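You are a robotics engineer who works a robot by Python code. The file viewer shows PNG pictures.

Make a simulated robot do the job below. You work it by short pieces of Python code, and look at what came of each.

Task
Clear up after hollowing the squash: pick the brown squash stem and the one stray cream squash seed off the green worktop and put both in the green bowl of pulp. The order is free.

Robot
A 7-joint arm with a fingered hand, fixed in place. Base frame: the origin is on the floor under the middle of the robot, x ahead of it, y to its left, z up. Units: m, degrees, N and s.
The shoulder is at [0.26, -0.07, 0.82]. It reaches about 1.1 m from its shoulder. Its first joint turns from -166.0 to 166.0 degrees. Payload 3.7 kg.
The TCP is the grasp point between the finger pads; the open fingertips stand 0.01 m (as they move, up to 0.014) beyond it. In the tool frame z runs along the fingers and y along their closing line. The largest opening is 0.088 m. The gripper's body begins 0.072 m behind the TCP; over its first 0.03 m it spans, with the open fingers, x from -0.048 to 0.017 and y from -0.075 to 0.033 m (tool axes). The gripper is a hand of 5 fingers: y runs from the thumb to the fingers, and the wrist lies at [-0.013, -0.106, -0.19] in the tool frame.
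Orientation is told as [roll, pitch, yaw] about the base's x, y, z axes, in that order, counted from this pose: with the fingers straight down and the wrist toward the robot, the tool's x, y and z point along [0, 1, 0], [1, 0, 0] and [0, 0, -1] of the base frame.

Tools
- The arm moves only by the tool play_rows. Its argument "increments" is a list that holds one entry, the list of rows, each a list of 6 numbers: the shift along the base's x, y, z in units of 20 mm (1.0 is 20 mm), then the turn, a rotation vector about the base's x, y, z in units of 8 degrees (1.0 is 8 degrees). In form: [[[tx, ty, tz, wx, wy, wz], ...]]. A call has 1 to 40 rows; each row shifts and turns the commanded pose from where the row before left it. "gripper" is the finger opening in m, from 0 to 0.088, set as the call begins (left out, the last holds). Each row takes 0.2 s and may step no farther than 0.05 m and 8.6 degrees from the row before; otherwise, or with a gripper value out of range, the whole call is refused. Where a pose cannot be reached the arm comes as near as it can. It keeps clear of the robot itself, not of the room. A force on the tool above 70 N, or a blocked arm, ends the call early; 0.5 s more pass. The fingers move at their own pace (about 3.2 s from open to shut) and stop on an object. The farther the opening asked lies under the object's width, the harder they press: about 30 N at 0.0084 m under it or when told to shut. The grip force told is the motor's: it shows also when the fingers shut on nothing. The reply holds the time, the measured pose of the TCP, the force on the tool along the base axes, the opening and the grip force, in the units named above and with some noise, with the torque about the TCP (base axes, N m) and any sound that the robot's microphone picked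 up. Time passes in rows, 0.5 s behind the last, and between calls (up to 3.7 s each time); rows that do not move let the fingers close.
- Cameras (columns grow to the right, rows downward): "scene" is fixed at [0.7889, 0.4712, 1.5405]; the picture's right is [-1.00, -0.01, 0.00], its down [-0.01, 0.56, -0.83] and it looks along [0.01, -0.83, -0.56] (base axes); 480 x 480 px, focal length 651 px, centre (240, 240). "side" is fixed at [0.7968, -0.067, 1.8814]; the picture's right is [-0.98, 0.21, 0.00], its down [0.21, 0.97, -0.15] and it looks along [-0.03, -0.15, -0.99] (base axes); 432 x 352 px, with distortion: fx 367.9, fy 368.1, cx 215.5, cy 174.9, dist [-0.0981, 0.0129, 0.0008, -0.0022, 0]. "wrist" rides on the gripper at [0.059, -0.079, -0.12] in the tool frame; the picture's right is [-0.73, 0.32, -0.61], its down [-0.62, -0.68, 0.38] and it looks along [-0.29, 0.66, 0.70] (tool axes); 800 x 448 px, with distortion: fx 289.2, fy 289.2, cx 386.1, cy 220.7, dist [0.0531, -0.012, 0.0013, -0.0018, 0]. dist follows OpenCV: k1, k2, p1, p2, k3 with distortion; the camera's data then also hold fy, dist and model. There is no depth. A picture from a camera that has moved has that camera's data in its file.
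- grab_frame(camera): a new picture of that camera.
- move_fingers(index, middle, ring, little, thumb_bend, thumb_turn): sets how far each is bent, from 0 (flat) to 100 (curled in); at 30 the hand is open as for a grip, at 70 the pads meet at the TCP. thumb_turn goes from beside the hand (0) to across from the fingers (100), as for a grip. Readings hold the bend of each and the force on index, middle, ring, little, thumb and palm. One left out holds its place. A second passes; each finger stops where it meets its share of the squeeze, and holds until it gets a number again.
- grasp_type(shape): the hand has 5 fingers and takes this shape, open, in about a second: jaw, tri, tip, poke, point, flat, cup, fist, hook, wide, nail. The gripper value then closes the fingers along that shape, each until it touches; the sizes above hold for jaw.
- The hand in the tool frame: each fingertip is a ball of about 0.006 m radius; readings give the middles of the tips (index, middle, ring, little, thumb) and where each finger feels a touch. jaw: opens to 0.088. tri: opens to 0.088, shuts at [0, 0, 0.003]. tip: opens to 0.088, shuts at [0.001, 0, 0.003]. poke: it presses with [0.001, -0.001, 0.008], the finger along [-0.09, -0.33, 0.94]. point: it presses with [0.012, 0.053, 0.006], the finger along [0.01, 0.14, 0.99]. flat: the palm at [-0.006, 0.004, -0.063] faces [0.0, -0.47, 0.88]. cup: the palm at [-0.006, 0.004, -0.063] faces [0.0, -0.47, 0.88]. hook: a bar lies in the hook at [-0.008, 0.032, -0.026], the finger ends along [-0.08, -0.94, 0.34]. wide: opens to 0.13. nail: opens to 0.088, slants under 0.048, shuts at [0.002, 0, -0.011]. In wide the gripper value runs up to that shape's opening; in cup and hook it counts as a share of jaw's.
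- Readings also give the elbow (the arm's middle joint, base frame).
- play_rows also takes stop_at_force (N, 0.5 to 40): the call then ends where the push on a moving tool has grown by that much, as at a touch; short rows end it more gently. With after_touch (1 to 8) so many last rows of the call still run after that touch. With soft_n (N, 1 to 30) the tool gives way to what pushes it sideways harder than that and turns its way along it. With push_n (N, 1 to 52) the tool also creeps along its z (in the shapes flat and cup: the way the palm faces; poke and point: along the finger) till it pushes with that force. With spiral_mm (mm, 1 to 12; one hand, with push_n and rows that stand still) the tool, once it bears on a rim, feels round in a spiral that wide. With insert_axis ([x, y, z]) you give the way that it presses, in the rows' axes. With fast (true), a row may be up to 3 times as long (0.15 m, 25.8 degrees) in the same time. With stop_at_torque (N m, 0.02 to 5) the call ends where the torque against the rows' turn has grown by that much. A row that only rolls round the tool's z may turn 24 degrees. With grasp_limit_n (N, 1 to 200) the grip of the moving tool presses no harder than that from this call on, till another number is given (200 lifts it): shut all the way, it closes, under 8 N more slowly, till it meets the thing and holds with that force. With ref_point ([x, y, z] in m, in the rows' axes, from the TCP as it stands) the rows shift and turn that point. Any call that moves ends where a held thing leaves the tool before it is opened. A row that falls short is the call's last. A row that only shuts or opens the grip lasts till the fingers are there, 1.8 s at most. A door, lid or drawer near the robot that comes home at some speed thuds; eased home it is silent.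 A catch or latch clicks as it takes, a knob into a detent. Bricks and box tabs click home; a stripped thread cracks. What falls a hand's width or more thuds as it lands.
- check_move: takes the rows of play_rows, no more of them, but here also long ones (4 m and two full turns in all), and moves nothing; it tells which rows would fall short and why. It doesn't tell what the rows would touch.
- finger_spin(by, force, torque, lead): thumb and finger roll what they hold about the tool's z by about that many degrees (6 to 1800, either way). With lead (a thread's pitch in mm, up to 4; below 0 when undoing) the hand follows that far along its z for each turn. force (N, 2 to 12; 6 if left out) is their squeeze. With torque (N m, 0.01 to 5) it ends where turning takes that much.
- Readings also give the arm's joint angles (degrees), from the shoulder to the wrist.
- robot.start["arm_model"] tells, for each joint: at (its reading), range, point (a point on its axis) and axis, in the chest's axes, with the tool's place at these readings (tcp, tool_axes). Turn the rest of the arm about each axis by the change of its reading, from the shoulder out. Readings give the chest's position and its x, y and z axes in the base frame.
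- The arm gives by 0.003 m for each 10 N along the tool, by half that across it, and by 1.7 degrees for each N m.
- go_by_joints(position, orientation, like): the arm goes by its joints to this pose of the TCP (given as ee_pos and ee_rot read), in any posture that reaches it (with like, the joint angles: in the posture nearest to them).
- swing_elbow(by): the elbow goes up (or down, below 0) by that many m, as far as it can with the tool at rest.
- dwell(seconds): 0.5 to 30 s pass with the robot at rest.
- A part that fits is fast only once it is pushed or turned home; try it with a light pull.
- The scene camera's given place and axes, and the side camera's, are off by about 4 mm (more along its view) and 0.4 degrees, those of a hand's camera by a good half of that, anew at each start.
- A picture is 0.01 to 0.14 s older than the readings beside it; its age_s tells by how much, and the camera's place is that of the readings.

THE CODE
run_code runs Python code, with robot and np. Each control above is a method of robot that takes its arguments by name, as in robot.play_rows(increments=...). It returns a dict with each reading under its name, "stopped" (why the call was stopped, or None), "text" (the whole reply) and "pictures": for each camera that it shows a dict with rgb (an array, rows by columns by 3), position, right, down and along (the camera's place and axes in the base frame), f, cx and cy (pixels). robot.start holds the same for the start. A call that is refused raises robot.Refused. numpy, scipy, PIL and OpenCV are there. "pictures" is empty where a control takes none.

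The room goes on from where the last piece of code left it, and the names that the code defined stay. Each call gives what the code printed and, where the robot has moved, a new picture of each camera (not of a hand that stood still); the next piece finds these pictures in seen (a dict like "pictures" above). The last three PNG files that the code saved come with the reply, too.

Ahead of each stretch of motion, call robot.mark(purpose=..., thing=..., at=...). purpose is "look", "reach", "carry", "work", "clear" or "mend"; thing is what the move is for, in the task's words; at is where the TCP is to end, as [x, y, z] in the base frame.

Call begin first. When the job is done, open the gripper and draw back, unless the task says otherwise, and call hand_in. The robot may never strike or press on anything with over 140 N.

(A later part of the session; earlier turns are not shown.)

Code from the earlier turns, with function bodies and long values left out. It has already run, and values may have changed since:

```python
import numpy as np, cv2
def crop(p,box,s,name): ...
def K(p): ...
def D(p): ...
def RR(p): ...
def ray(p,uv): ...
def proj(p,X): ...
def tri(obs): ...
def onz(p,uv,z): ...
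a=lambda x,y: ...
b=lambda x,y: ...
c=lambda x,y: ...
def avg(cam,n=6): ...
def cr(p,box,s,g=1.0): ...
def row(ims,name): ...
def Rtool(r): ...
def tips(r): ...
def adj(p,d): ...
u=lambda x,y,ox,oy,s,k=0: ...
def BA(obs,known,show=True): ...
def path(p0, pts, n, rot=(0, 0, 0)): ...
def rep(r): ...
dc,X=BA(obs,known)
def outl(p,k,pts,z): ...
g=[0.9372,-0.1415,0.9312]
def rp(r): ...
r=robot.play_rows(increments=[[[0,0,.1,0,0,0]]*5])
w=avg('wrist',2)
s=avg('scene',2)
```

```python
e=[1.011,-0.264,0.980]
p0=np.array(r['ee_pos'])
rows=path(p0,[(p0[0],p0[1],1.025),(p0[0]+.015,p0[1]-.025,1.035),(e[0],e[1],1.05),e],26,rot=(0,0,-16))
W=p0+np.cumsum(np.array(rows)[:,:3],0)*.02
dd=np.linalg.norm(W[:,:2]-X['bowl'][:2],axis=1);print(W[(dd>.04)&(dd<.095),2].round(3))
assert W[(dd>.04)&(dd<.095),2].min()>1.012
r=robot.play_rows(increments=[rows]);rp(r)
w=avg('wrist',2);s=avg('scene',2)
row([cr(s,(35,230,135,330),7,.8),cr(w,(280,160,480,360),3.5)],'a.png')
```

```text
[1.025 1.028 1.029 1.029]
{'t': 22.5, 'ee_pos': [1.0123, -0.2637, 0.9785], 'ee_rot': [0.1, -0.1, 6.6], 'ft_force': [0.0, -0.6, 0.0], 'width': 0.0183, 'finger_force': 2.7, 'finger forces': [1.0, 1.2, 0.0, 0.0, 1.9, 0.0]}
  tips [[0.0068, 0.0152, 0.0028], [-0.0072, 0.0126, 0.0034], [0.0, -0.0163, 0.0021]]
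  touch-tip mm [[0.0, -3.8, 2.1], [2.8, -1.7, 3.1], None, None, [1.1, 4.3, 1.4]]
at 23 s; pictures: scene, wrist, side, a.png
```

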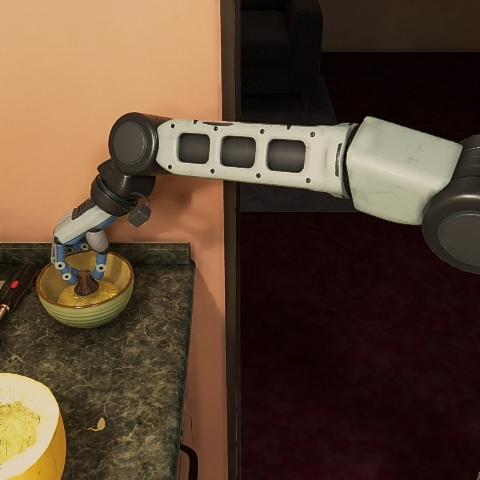

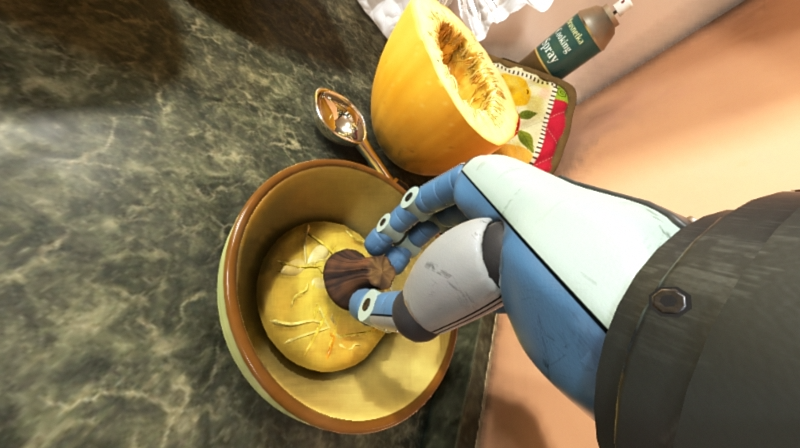

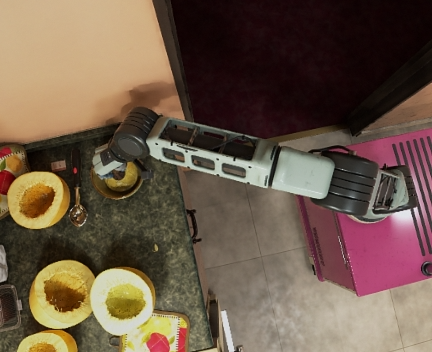

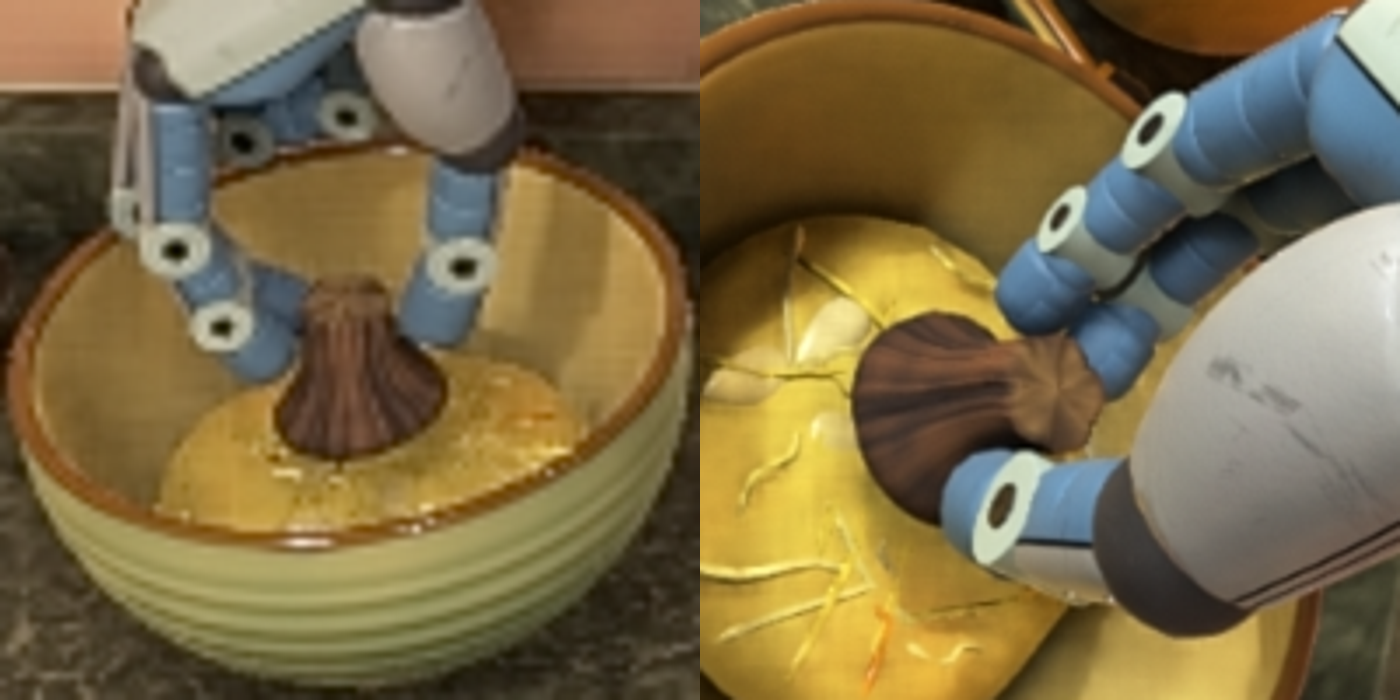

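```python
wr4,r4=w,r
e=[1.011,-0.268,0.966]
robot.mark(purpose='carry',thing='brown squash stem',at=e)
r=robot.play_rows(increments=[path(r['ee_pos'],[(e[0],e[1],.975),e],5)],stop_at_force=1.5);rp(r)
robot.mark(purpose='clear',thing='brown squash stem',at=[1.0,-0.24,1.02])
r=robot.play_rows(increments=[[[0]*6]*2],gripper=0.034);rp(r)
w=avg('wrist',2);s=avg('scene',2)
row([cr(s,(35,230,135,330),7,.8),cr(w,(280,160,480,360),3.5)],'a.png')
```

```text
{'stopped': "stopped in row 5: the force on the tool changed by as much as was asked; the commanded pose now lies on the row's line, as far along as the tool got", 't': 24.4, 'ee_pos': [1.0095, -0.2696, 0.9673], 'ee_rot': [0.1, -0.1, 6.6], 'ft_force': [0.2, 0.5, 0.8], 'width': 0.0184, 'finger_force': 3.3, 'finger forces': [1.3, 1.3, 0.0, 0.0, 2.2, 0.0]}
  tips [[0.0071, 0.0149, 0.0037], [-0.0072, 0.0126, 0.0034], [0.0, -0.0163, 0.0021]]
  touch-tip mm [[-1.0, -4.1, 1.3], [3.5, -2.5, 3.7], None, None, [-0.2, 4.5, 1.7]]
{'t': 26.0, 'ee_pos': [1.0096, -0.2696, 0.9671], 'ee_rot': [0.1, -0.1, 6.6], 'ft_force': [-0.8, 0.0, 1.5], 'mean force': [-0.03, 0.11, 0.28], 'width': 0.0339, 'finger_force': 0.1, 'finger forces': [0.0, 0.0, 0.0, 0.0, 0.0, 0.1]}
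  tips [[0.0077, 0.0227, 0.0041], [-0.0069, 0.0235, 0.0026], [-0.0004, -0.024, 0.0023]]
at 26 s; pictures: scene, wrist, side, a.png
```

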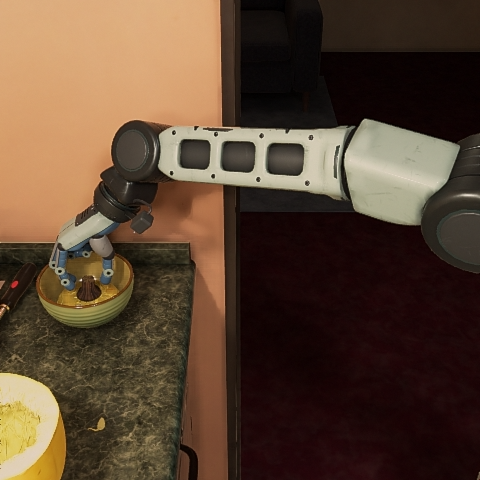

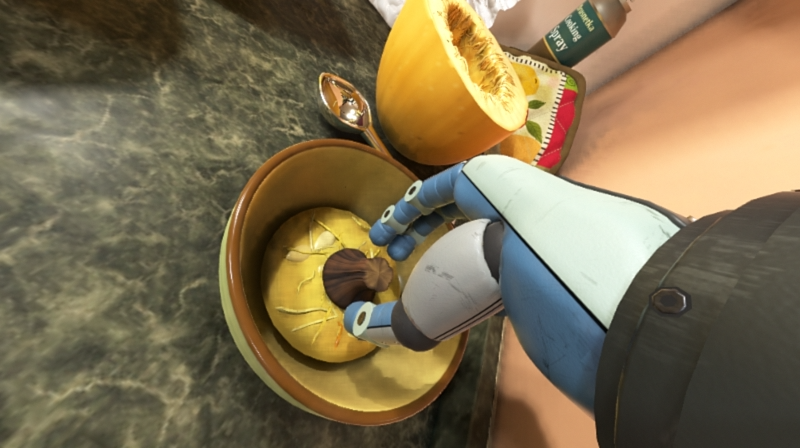

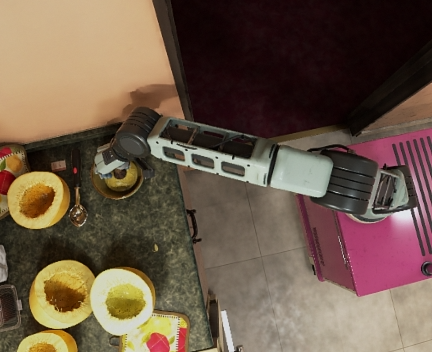

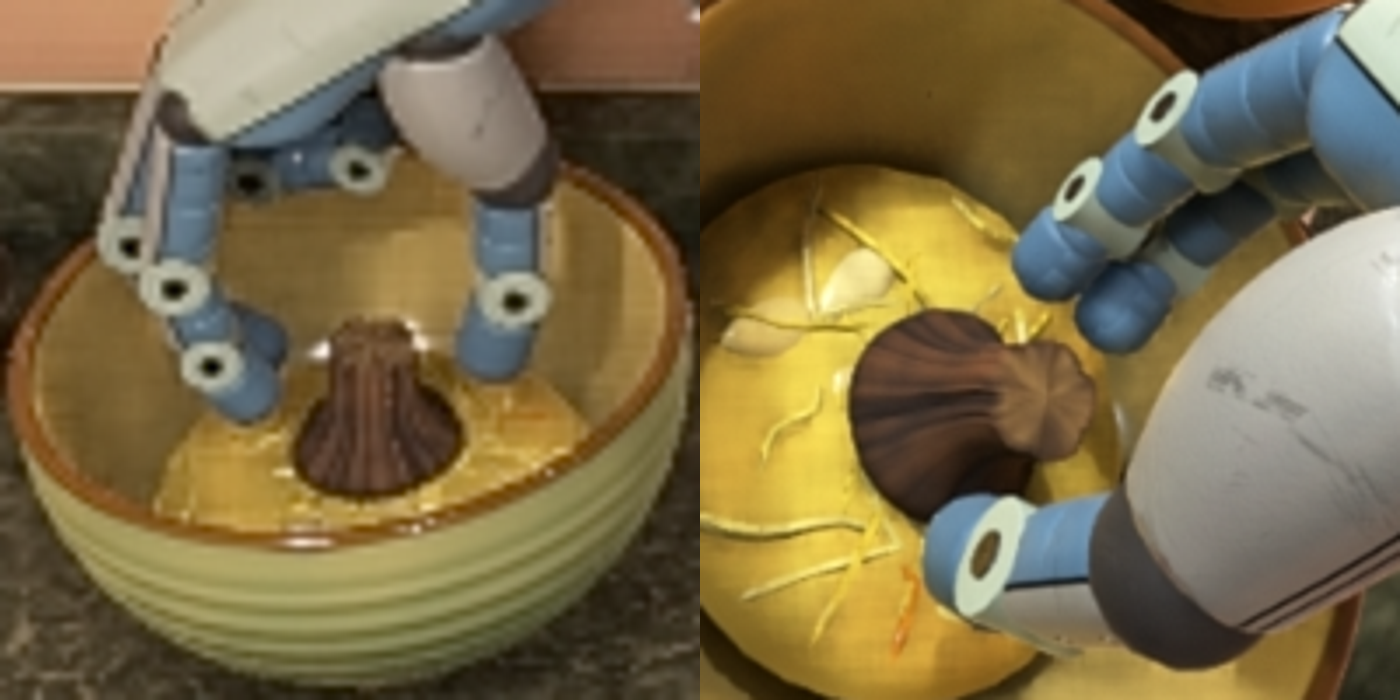

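```python
p0=np.array(r['ee_pos']);m=[0.995,-0.225,1.018]
robot.mark(purpose='clear',thing='brown squash stem',at=m)
r=robot.play_rows(increments=[path(p0,[(p0[0],p0[1],1.018),m],6)]);rp(r)
robot.mark(purpose='reach',thing='stray cream squash seed',at=[0.9585,-0.058,0.912])
r=robot.grasp_type(shape='nail');rp(r)
h=[0.9585,-0.059,0.937]
r=robot.play_rows(increments=[path(r['ee_pos'],[(0.965,-0.13,1.025),(h[0],h[1]-.005,1.0),h],13,rot=(0,0,-1))],gripper=0.021,grasp_limit_n=200);rep(r)
r5=r;wr5=avg('wrist',4);sc5=avg('scene',4)
row([cr(sc5,(50,350,150,450),7,.8),cr(wr5,(300,200,440,340),5)],'a.png')
T5=tips(r5);print(T5)
print((proj(adj(sc5,dc['sc']),T5[[0,4]])+.5-[50,350])*7);print((proj(adj(wr5,dc['wr']),list(T5[[0,4]])+[X['seed'],X['stip'],X['fib']])+.5-[300,200])*5+[700,0])
```

```text
{'t': 27.7, 'ee_pos': [0.9952, -0.2229, 1.0163], 'ee_rot': [0.1, -0.1, 6.6], 'ft_force': [-0.4, 0.4, -0.2], 'width': 0.0339, 'finger_force': 0.0, 'finger forces': [0.0, 0.1, 0.0, 0.0, 0.0, 0.0]}
  tips [[0.0077, 0.0227, 0.0041], [-0.0069, 0.0235, 0.0026], [-0.0004, -0.024, 0.0023]]
{'t': 28.6, 'ee_pos': [0.9953, -0.2228, 1.0162], 'ee_rot': [0.1, -0.1, 6.6], 'ft_force': [-0.1, -0.4, -0.1], 'width': 0.0824, 'finger_force': 0.1, 'finger forces': [0.1, 0.0, 0.1, 0.0, 0.1, 0.0]}
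  tips [[0.0005, 0.0482, 0.002], [-0.0066, -0.0035, -0.0371], [-0.0009, -0.0499, 0.0011]]
{'stopped': None, 't': 31.6, 'ee_pos': [0.9596, -0.0581, 0.9388], 'ee_rot': [0.1, 0.0, 5.6], 'ft_force': [-0.4, 0.0, 0.3], 'ft_torque': [0.0, -0.03, 0.0], 'width': 0.0206, 'finger_force': 0.0, 'shape': 'nail', 'bend': [71.0, 93.0, 95.0, 96.0, 50.0, 100.0], 'finger forces': [0.0, 0.0, 0.0, 0.1, 0.1, 0.0], 'fingertips': [[0.0024, 0.0165, -0.0094], [-0.0067, -0.0031, -0.0394], [-0.0209, -0.0057, -0.046], [-0.0309, -0.007, -0.052], [0.0002, -0.0169, -0.0112]], 'joint angles': [-20.9, 21.5, -29.2, 92.5, 28.4, 34.2, -27.4], 'elbow': [0.4607, -0.0172, 1.2401], "joints allow a turn about the tool's z of": [140.0, -130.0]}
[[ 0.97578865 -0.05411767  0.94820417]
 [ 0.95717531 -0.06513896  0.97818825]
 [ 0.95597452 -0.07953635  0.98476345]
 [ 0.95565757 -0.08962588  0.99074599]
 [ 0.94276305 -0.05956956  0.95000033]]
[[227.17324722 395.44776131]
 [428.77717374 363.20266274]]
[[1177.20726598  208.27981164]
 [1097.21637074  484.99701249]
 [ 956.07265873  426.34257992]
 [1021.65157181  473.50698264]
 [ 968.37602745  288.63252114]]
at 32 s; pictures: scene, wrist, side, a.png
```

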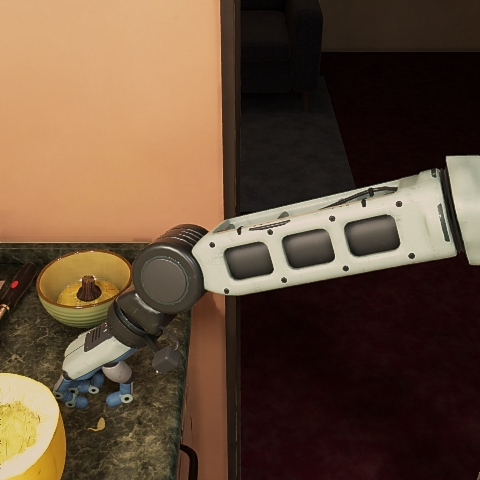

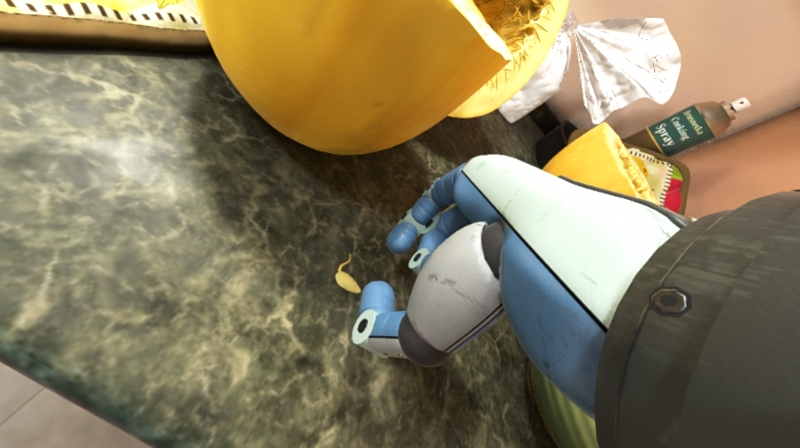

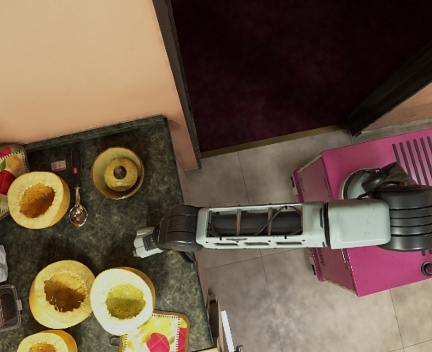

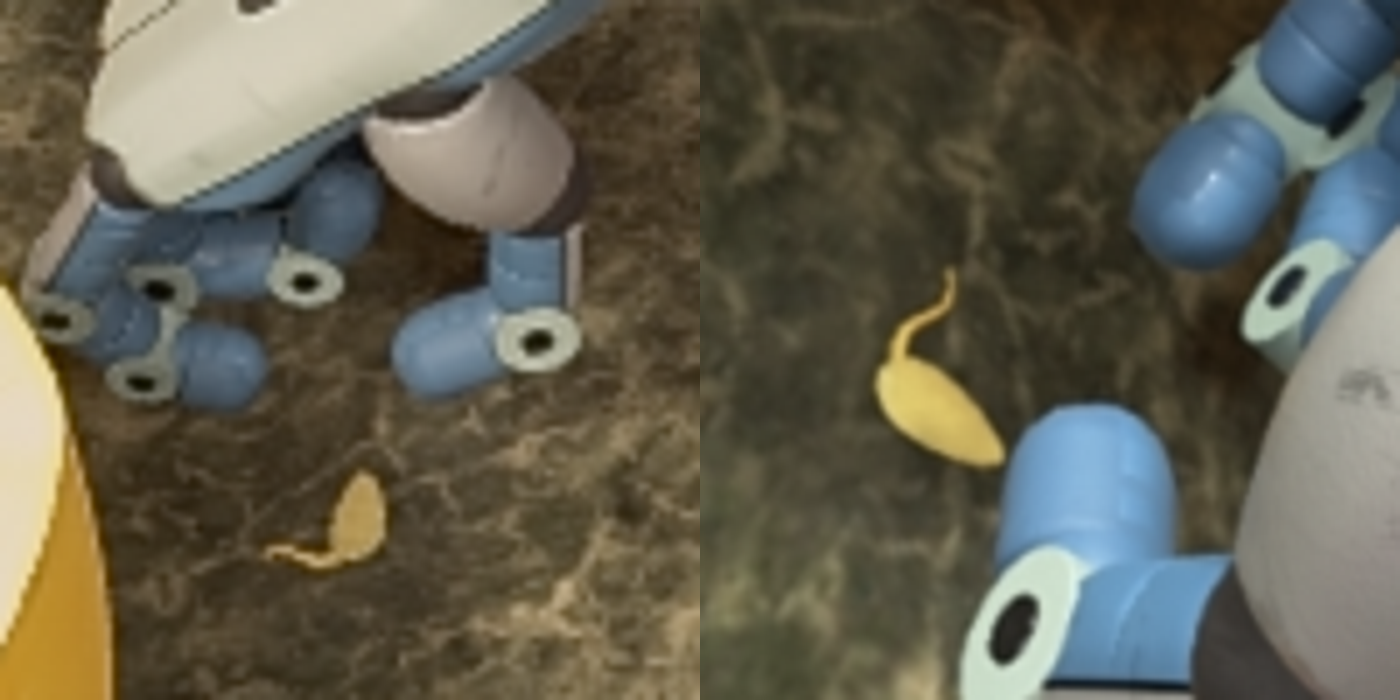

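```python
w_=adj(wr5,dc['wr']);s_=adj(sc5,dc['sc'])
uw=lambda x,y:u(x,y,300,200,5,700);us=lambda x,y:u(x,y,50,350,7)
for z in(.912,.9142,.916):print(z,onz(w_,uw(936,412),z),onz(w_,uw(1002,461),z),onz(w_,uw(882,368),z))
print('seed',tri([(w_,uw(936,412)),(s_,us(358,518))]))
print('index',tri([(w_,uw(1193,210)),(s_,us(226,368))]))
print('thumb',tri([(w_,uw(1089,482)),(s_,us(432,356))]))
row([cr(wr5,(325,215,425,325),9)],'a.png')
```

```text
0.912 [ 0.9595 -0.055   0.912 ] [ 0.9603 -0.0652  0.912 ] [ 0.9591 -0.0467  0.912 ]
0.9142 [ 0.9582 -0.0543  0.9142] [ 0.9591 -0.0643  0.9142] [ 0.9579 -0.0461  0.9142]
0.916 [ 0.9571 -0.0537  0.916 ] [ 0.958  -0.0636  0.916 ] [ 0.9568 -0.0456  0.916 ]
seed (array([ 0.9571, -0.0537,  0.9174]), [array([ 1.2, -0.5]), array([0.4, 0.4])])
index (array([ 0.9753, -0.0554,  0.9518]), [array([ 2.4, -0.3]), array([0.4, 1. ])])
thumb (array([ 0.9412, -0.0579,  0.9529]), [array([ 1.4, -0.4]), array([0.3, 0.4])])
at 32 s; pictures: a.png
```

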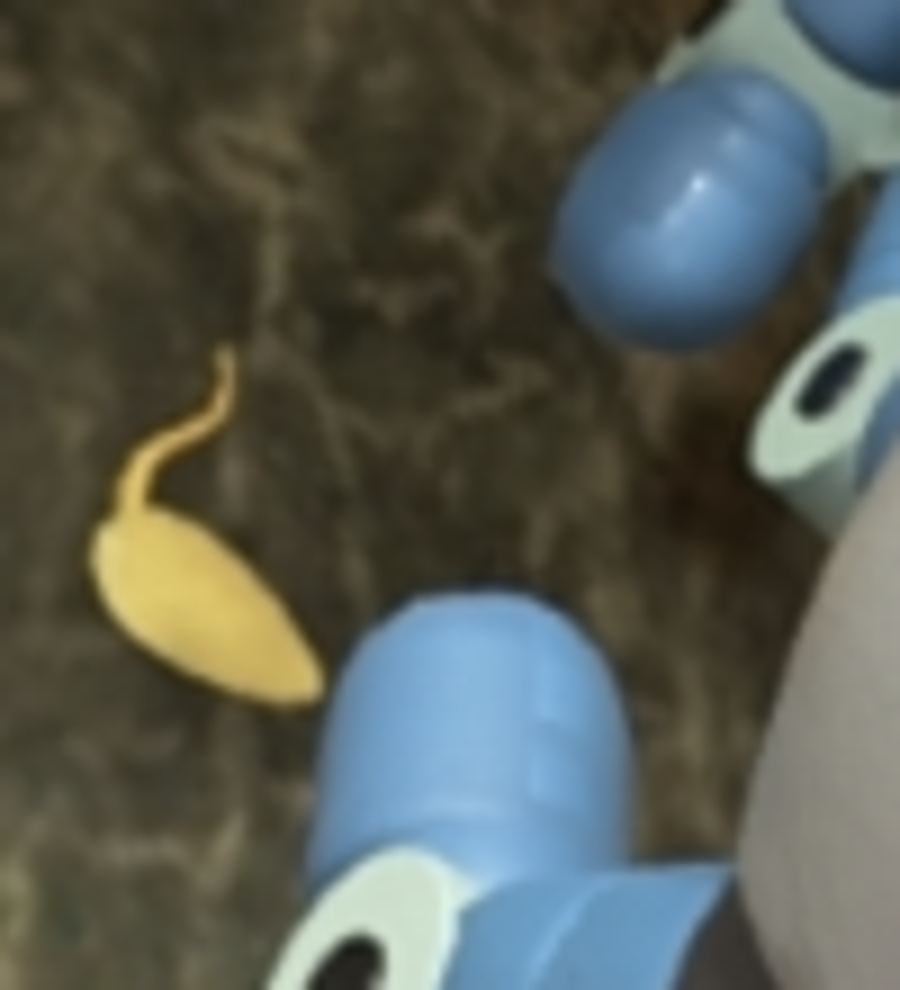

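```python
d=np.array([-0.0011,0.0025,-0.026])
robot.mark(purpose='reach',thing='stray cream squash seed',at=[0.9585,-0.0556,0.909])
r=robot.play_rows(increments=[path([0,0,0],[(d[0],d[1],-.01),d],6)],stop_at_force=4);rp(r)
r6=r;wr6=avg('wrist',4);sc6=avg('scene',4)
row([cr(sc6,(60,375,140,455),9,.8),cr(wr6,(330,205,440,335),6)],'a.png')
print(tips(r6)[[0,4]])
```

```text
{'t': 33.3, 'ee_pos': [0.9572, -0.0559, 0.9133], 'ee_rot': [0.1, 0.0, 5.6], 'ft_force': [-0.5, 0.2, -0.1], 'width': 0.0206, 'finger_force': 0.0, 'finger forces': [0.0, 0.0, 0.1, 0.1, 0.0, 0.0]}
  tips [[0.0024, 0.0165, -0.0094], [-0.0067, -0.0031, -0.0394], [0.0002, -0.0169, -0.0112]]
[[ 0.97338865 -0.05191767  0.92270417]
 [ 0.94036305 -0.05736956  0.92450033]]
at 33 s; pictures: scene, wrist, side, a.png
```

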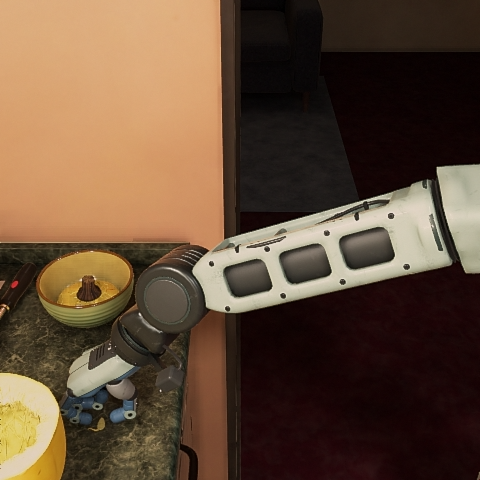

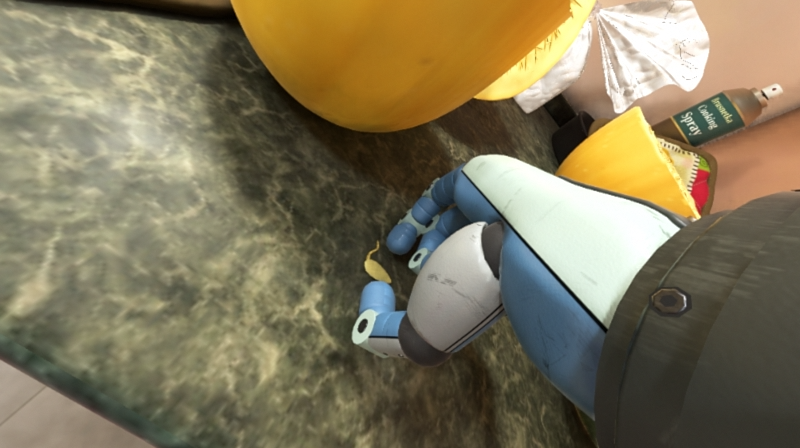

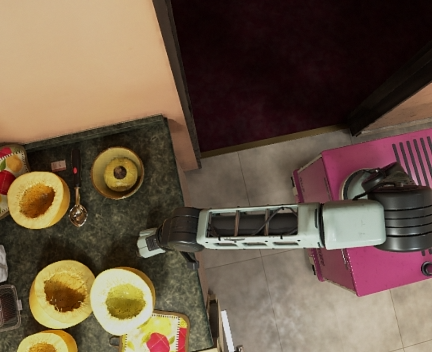

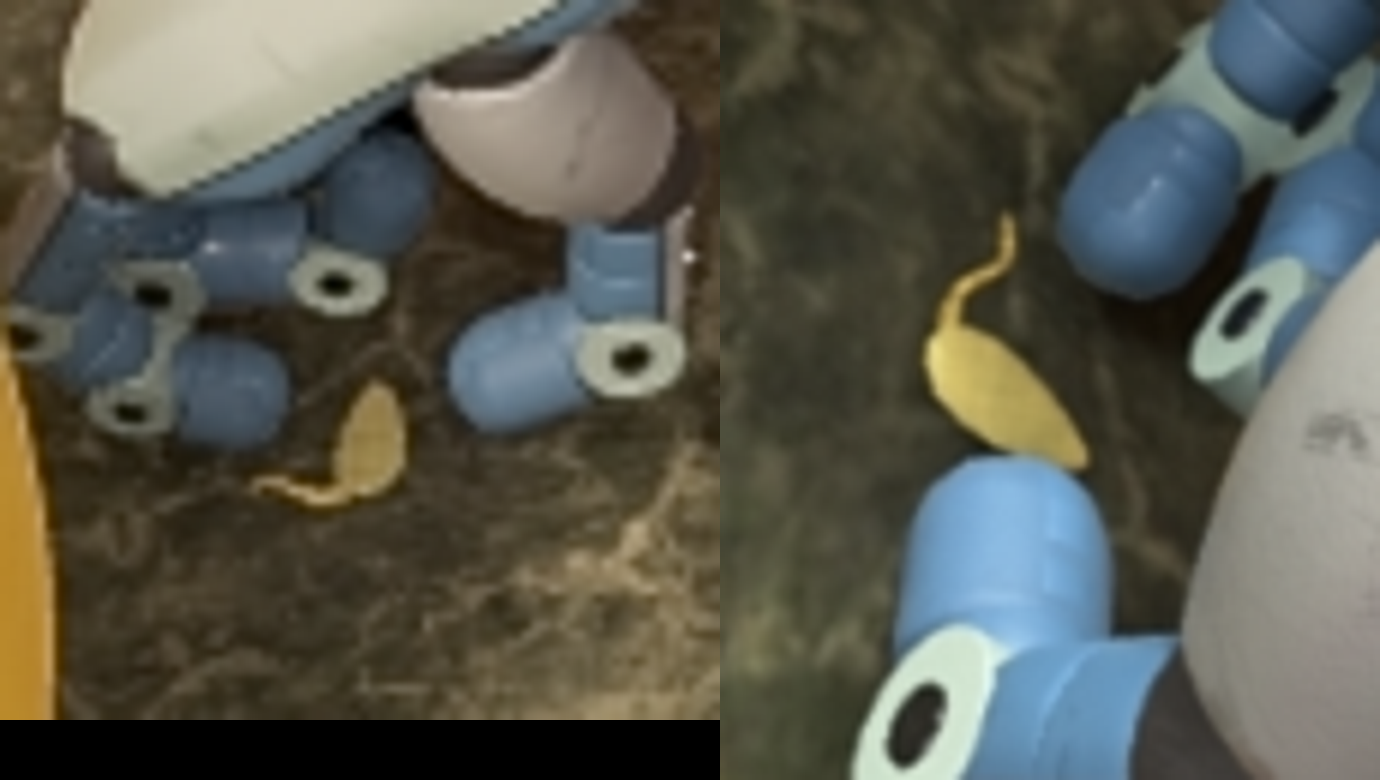

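```python
w_=adj(wr6,dc['wr']);s_=adj(sc6,dc['sc'])
uw6=lambda x,y:u(x,y,330,205,6,720);us6=lambda x,y:u(x,y,60,375,9)
Se=tri([(w_,uw6(1000,397)),(s_,us6(370,443))]);I=tri([(w_,uw(1193,210)),(s_,us6(240,394))]);Th=tri([(w_,uw(1089,482)),(s_,us6(500,375))])
print(Se,I,Th,onz(w_,uw6(1000,397),.9142),sep='\n')
off=Se[0]-(I[0]+Th[0])/2;print(off)
if np.linalg.norm(off[:2])<.002:
    r=robot.play_rows(increments=[[[0]*6]*6],push_n=3);rp(r)
    w=avg('wrist',2);s=avg('scene',2)
    row([cr(s,(60,375,140,455),9,.8),cr(w,(330,205,440,335),6)],'a.png')
```

```text
(array([ 0.9583, -0.0567,  0.9134]), [array([ 1.2, -0.3]), array([0.2, 0.4])])
(array([ 0.974 , -0.0552,  0.9245]), [array([ 1.5, -0.1]), array([0.2, 0.6])])
(array([ 0.9399, -0.0581,  0.9254]), [array([ 1.1, -0.3]), array([0.2, 0.3])])
[ 0.9571 -0.0558  0.9142]
[ 1.350e-03 -5.000e-05 -1.155e-02]
{'t': 34.9, 'ee_pos': [0.9579, -0.0566, 0.9062], 'ee_rot': [0.1, 0.0, 5.5], 'ft_force': [-0.8, 0.1, -0.1], 'mean force': [-0.03, -0.05, -0.12], 'width': 0.0206, 'finger_force': 0.0, 'finger forces': [0.0, 0.0, 0.0, 0.0, 0.0, 0.1]}
  tips [[0.0024, 0.0165, -0.0094], [-0.0067, -0.0031, -0.0394], [0.0002, -0.0169, -0.0112]]
at 35 s; pictures: scene, wrist, side, a.png
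```

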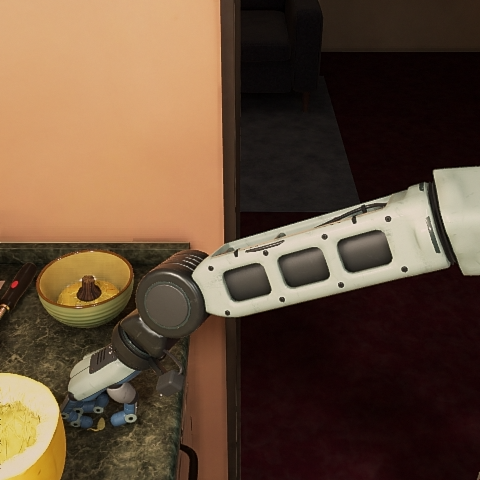

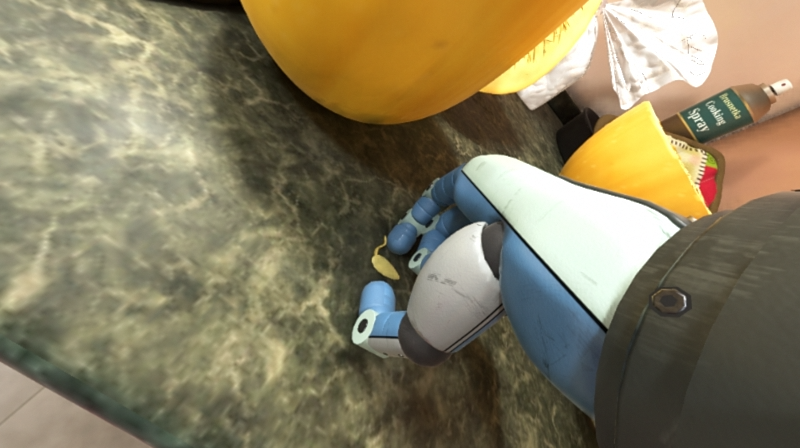

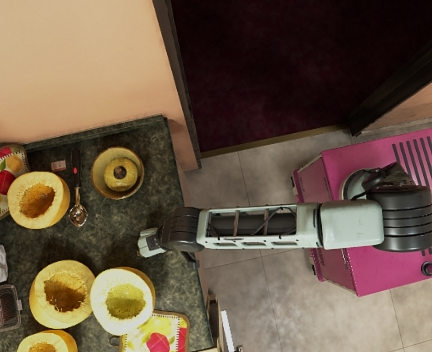

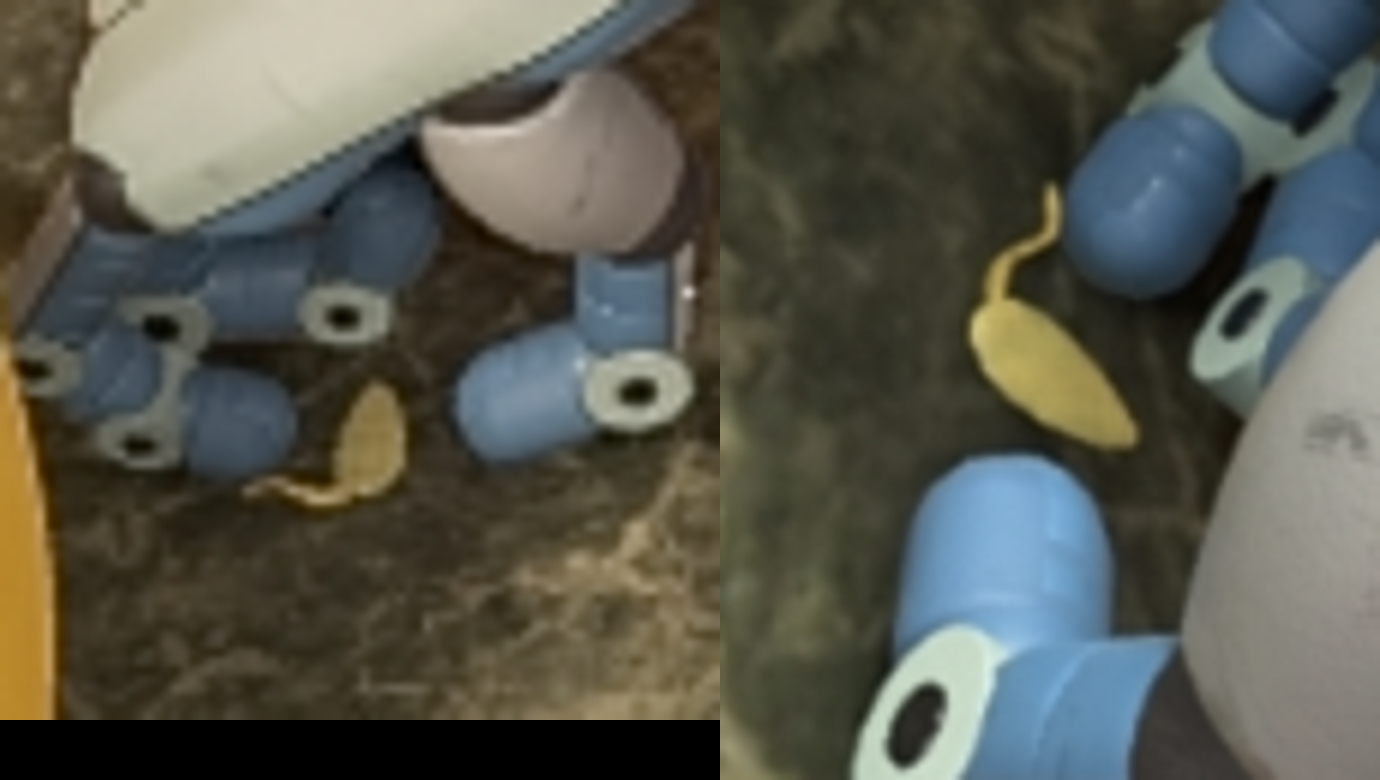

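```python
r=robot.play_rows(increments=[[[0,.04,0,0,0,0]]+[[0]*6]*5],push_n=3);rp(r)
if r['ft_force'][2]>1.8 or r['mean force'][2]>1.8:
    r=robot.play_rows(increments=[[[0]*6]*8],push_n=3,gripper=0.0,grasp_limit_n=5);rp(r)
w=avg('wrist',2);s=avg('scene',2)
row([cr(s,(60,375,140,455),9,.8),cr(w,(330,205,440,335),6)],'a.png')
```

```text
{'t': 36.2, 'ee_pos': [0.9583, -0.057, 0.905], 'ee_rot': [0.1, -0.1, 5.5], 'ft_force': [0.3, -1.4, 3.9], 'mean force': [0.07, -0.91, 3.17], 'width': 0.0214, 'finger_force': 0.0, 'finger forces': [3.0, 0.1, 0.0, 0.0, 0.2, 0.1]}
  tips [[0.0021, 0.0163, -0.0108], [-0.0067, -0.0031, -0.0394], [0.0023, -0.0173, -0.0115]]
  touch-tip mm [[2.5, -3.4, 6.6], None, None, None, None]
{'t': 39.4, 'ee_pos': [0.9584, -0.0571, 0.9052], 'ee_rot': [0.1, 0.0, 5.5], 'ft_force': [0.2, 0.8, 3.1], 'mean force': [0.19, 0.03, 2.83], 'width': 0.0012, 'finger_force': 4.7, 'finger forces': [6.2, 0.1, 0.0, 0.0, 10.7, 0.0]}
  tips [[0.003, 0.0063, -0.0097], [-0.0067, -0.0024, -0.0486], [0.0027, -0.0078, -0.0104]]
  touch-tip mm [[-0.2, -2.8, 5.2], None, None, None, [-0.6, 2.7, 5.5]]
at 39 s; pictures: scene, wrist, side, a.png
```

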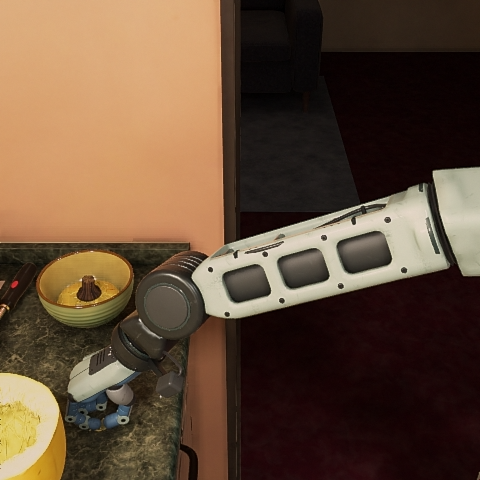

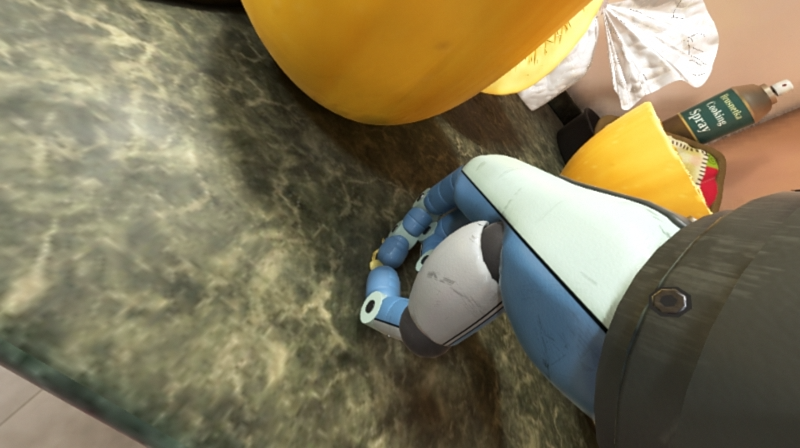

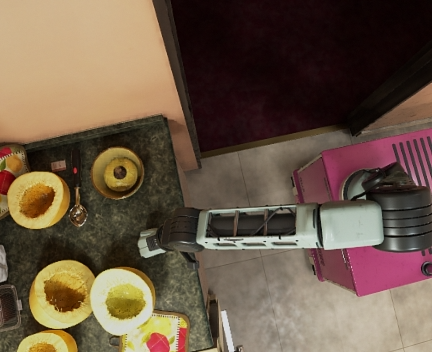

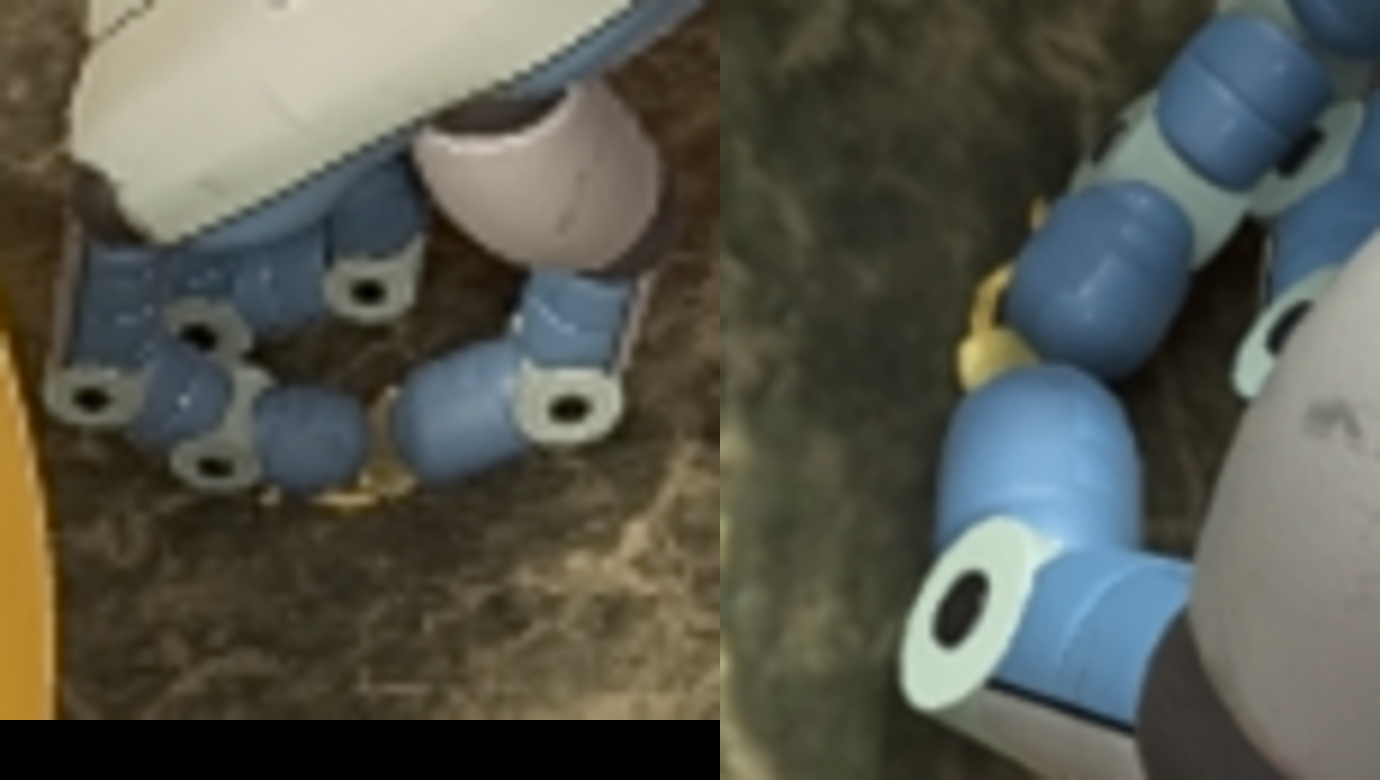

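```python
robot.mark(purpose='carry',thing='stray cream squash seed',at=[1.009,-0.238,0.96])
r=robot.play_rows(increments=[[[0,0,.2,0,0,0],[0,0,.4,0,0,0],[0,0,.4,0,0,0]]]);rp(r)
w=avg('wrist',2);s=avg('scene',2)
row([cr(s,(60,365,140,445),9,.8),cr(w,(330,205,440,335),6)],'a.png')
```

```text
{'t': 40.5, 'ee_pos': [0.9579, -0.0555, 0.9254], 'ee_rot': [0.1, 0.0, 5.5], 'ft_force': [0.6, -0.2, -0.5], 'width': 0.0004, 'finger_force': 4.8, 'finger forces': [4.7, 0.0, 0.0, 0.1, 11.9, 0.1]}
  tips [[0.0032, 0.0048, -0.0103], [-0.0067, -0.0024, -0.0486], [0.0027, -0.0078, -0.0104]]
  touch-tip mm [[-0.5, -4.0, 4.8], None, None, None, [0.7, 2.8, 4.8]]
at 40 s; pictures: scene, wrist, side, a.png
```

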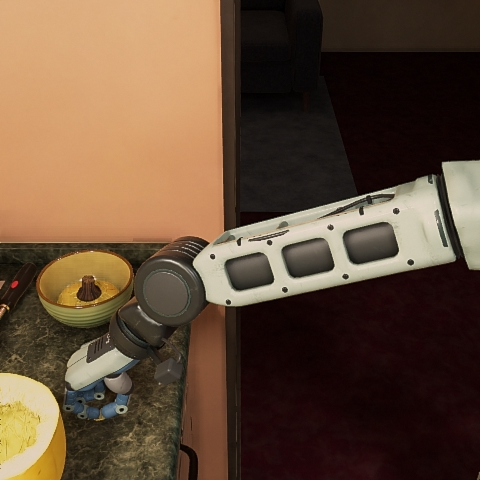

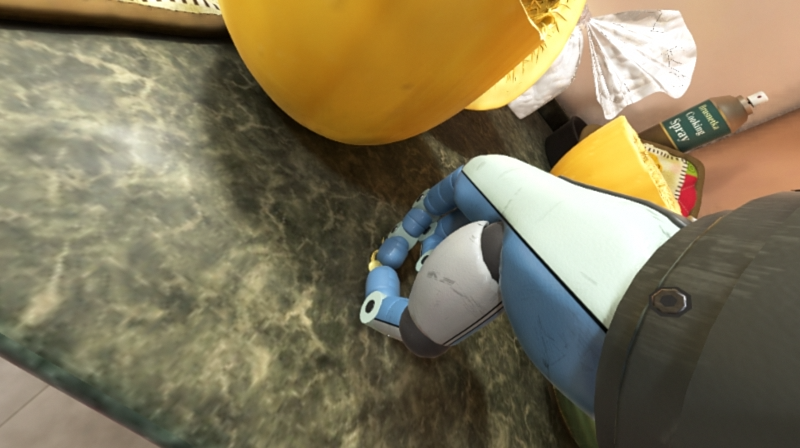

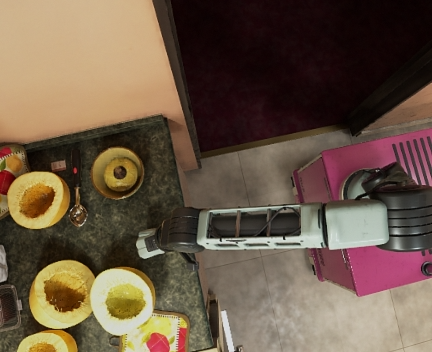

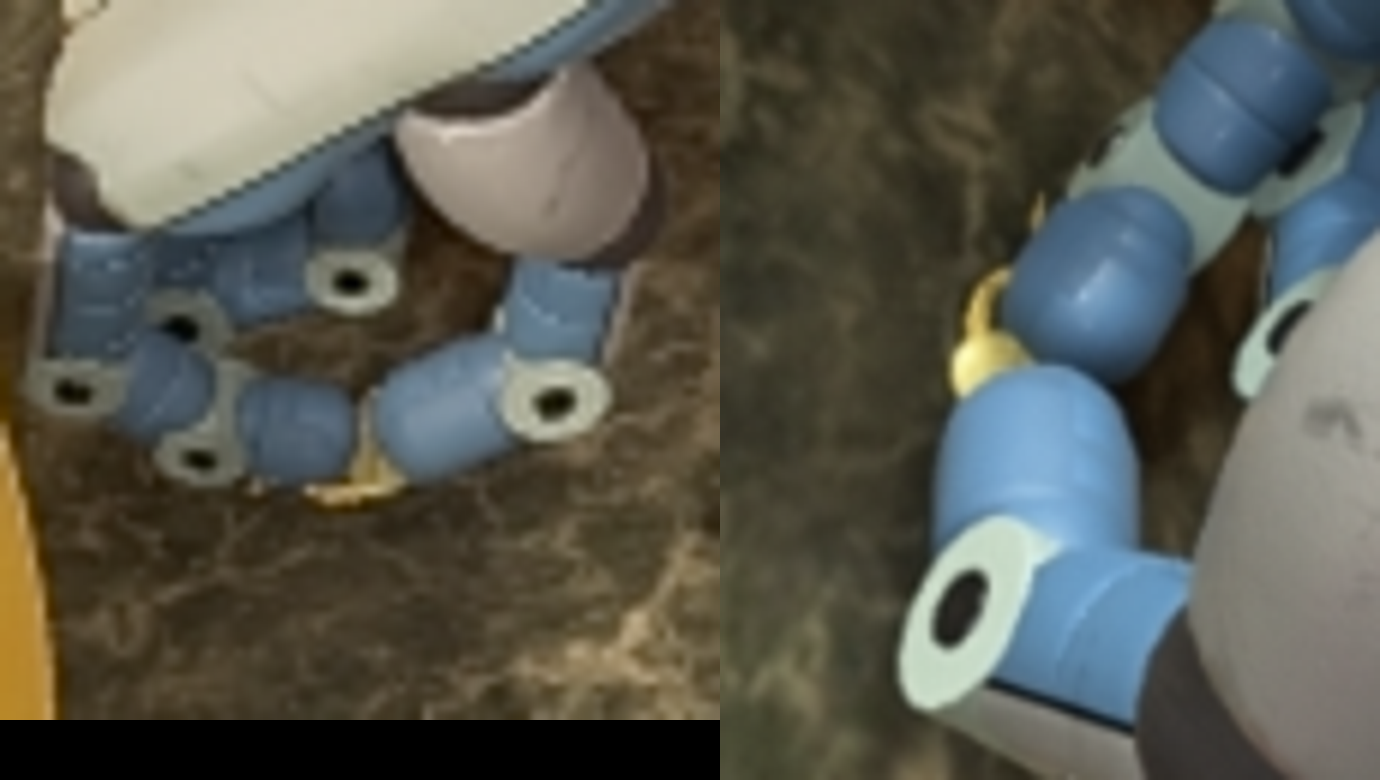

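```python
e=[1.003,-0.242,0.980]
robot.mark(purpose='carry',thing='stray cream squash seed',at=[1.003,-0.242,0.953])
p0=np.array(r['ee_pos'])
rows=path(p0,[(p0[0],p0[1]-.005,1.0),(0.97,-0.14,1.03),(e[0],e[1],1.035),e],20)
W=p0+np.cumsum(np.array(rows)[:,:3],0)*.02
dd=np.linalg.norm(W[:,:2]-X['bowl'][:2],axis=1);print(np.c_[dd,W[:,2]].round(3).tolist())
assert W[(dd>.025)&(dd<.13),2].min()>0.997
r=robot.play_rows(increments=[rows]);rp(r)
w=avg('wrist',2);s=avg('scene',2)
row([cr(s,(35,230,135,330),7,.8),cr(w,(280,160,480,360),3.5)],'a.png')
```

```text
[[0.209, 0.927], [0.208, 0.932], [0.207, 0.939], [0.204, 0.949], [0.198, 0.961], [0.189, 0.974], [0.177, 0.986], [0.162, 0.996], [0.144, 1.005], [0.125, 1.012], [0.106, 1.016], [0.086, 1.018], [0.068, 1.018], [0.051, 1.015], [0.036, 1.01], [0.026, 1.002], [0.02, 0.994], [0.017, 0.986], [0.017, 0.982], [0.017, 0.98]]
{'t': 44.9, 'ee_pos': [1.0029, -0.2429, 0.9783], 'ee_rot': [0.1, 0.0, 5.5], 'ft_force': [-0.4, 0.5, 0.2], 'width': 0.0003, 'finger_force': 4.7, 'finger forces': [4.7, 0.1, 0.1, 0.0, 12.7, 0.1]}
  tips [[0.0032, 0.0048, -0.0103], [-0.0067, -0.0024, -0.0486], [0.0027, -0.0078, -0.0104]]
  touch-tip mm [[-0.3, -2.9, 4.3], None, None, None, [0.1, 2.6, 5.3]]
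at 45 s; pictures: scene, wrist, side, a.png
```

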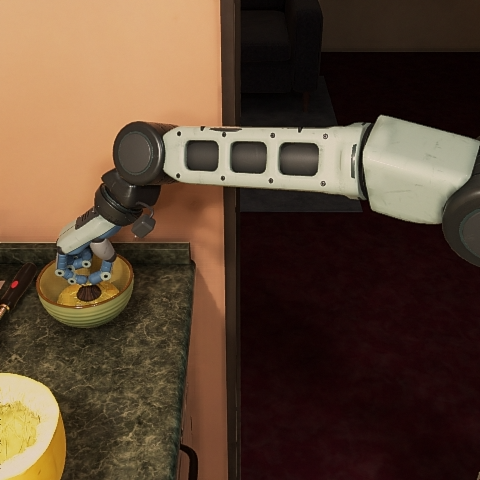

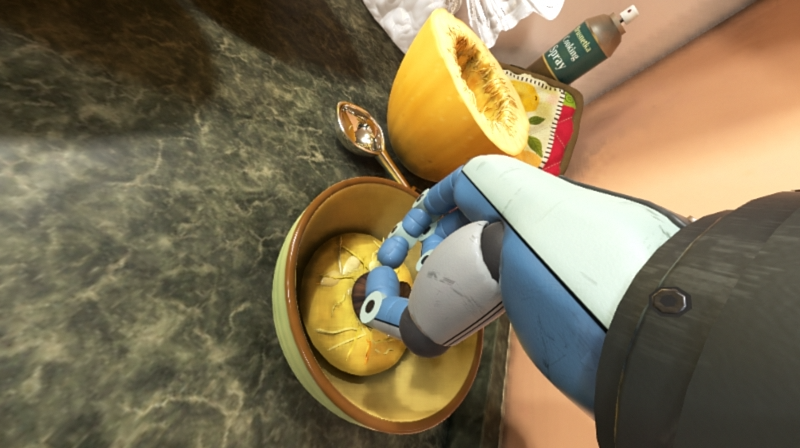

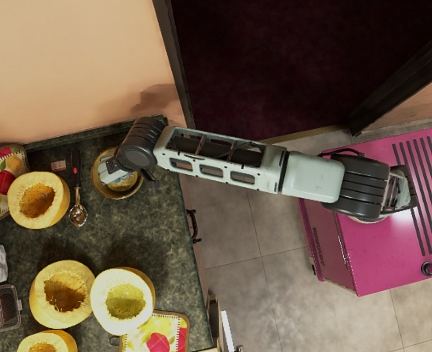

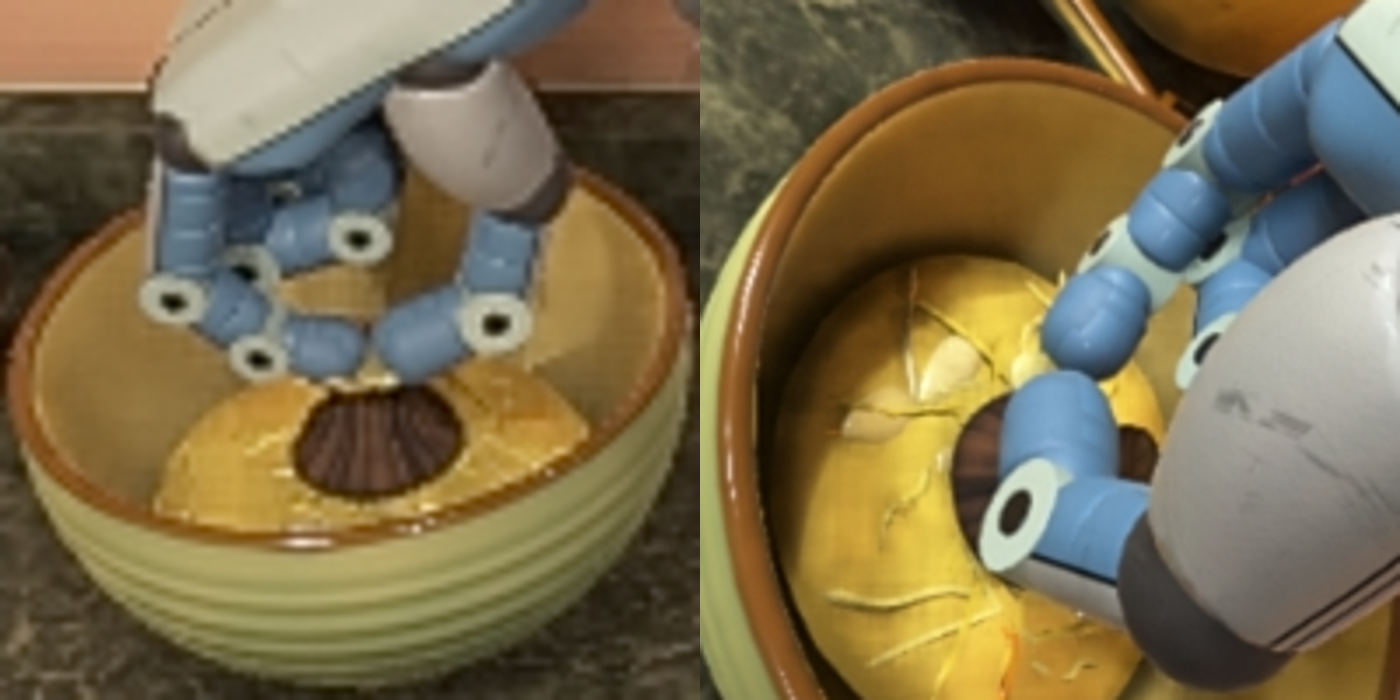

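```python
e=[1.003,-0.240,0.951]
robot.mark(purpose='carry',thing='stray cream squash seed',at=e)
r=robot.play_rows(increments=[path(r['ee_pos'],[(e[0],e[1],.968),e],6)],stop_at_force=2.5);rp(r)
wb=avg('wrist',2)
robot.mark(purpose='clear',thing='stray cream squash seed',at=[0.88,-0.17,1.10])
r=robot.play_rows(increments=[[[0]*6]*2],gripper=0.017);rp(r)
w=avg('wrist',2);s=avg('scene',2)
row([cr(s,(35,230,135,330),7,.8),cr(w,(310,190,450,330),5)],'a.png')
row([cr(wb,(310,190,450,330),5)],'b.png')
```

```text
{'t': 46.6, 'ee_pos': [1.0032, -0.2398, 0.9497], 'ee_rot': [0.2, 0.0, 5.5], 'ft_force': [-0.1, -0.4, 1.1], 'width': 0.0003, 'finger_force': 4.9, 'finger forces': [4.7, 0.0, 0.1, 0.0, 12.6, 0.1]}
  tips [[0.0032, 0.0048, -0.0103], [-0.0067, -0.0024, -0.0486], [0.0027, -0.0078, -0.0104]]
  touch-tip mm [[-0.3, -2.5, 4.5], None, None, None, [0.6, 2.4, 5.9]]
{'t': 47.8, 'ee_pos': [1.0031, -0.24, 0.9497], 'ee_rot': [0.1, 0.0, 5.5], 'ft_force': [0.3, -0.1, -0.3], 'mean force': [-0.03, -0.13, -0.03], 'width': 0.0173, 'finger_force': 0.0, 'finger forces': [0.0, 0.1, 0.0, 0.0, 0.1, 0.0]}
  tips [[0.0019, 0.0153, -0.0099], [-0.0067, -0.0026, -0.0405], [0.0024, -0.0151, -0.0104]]
at 48 s; pictures: scene, wrist, side, a.png, b.png
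```

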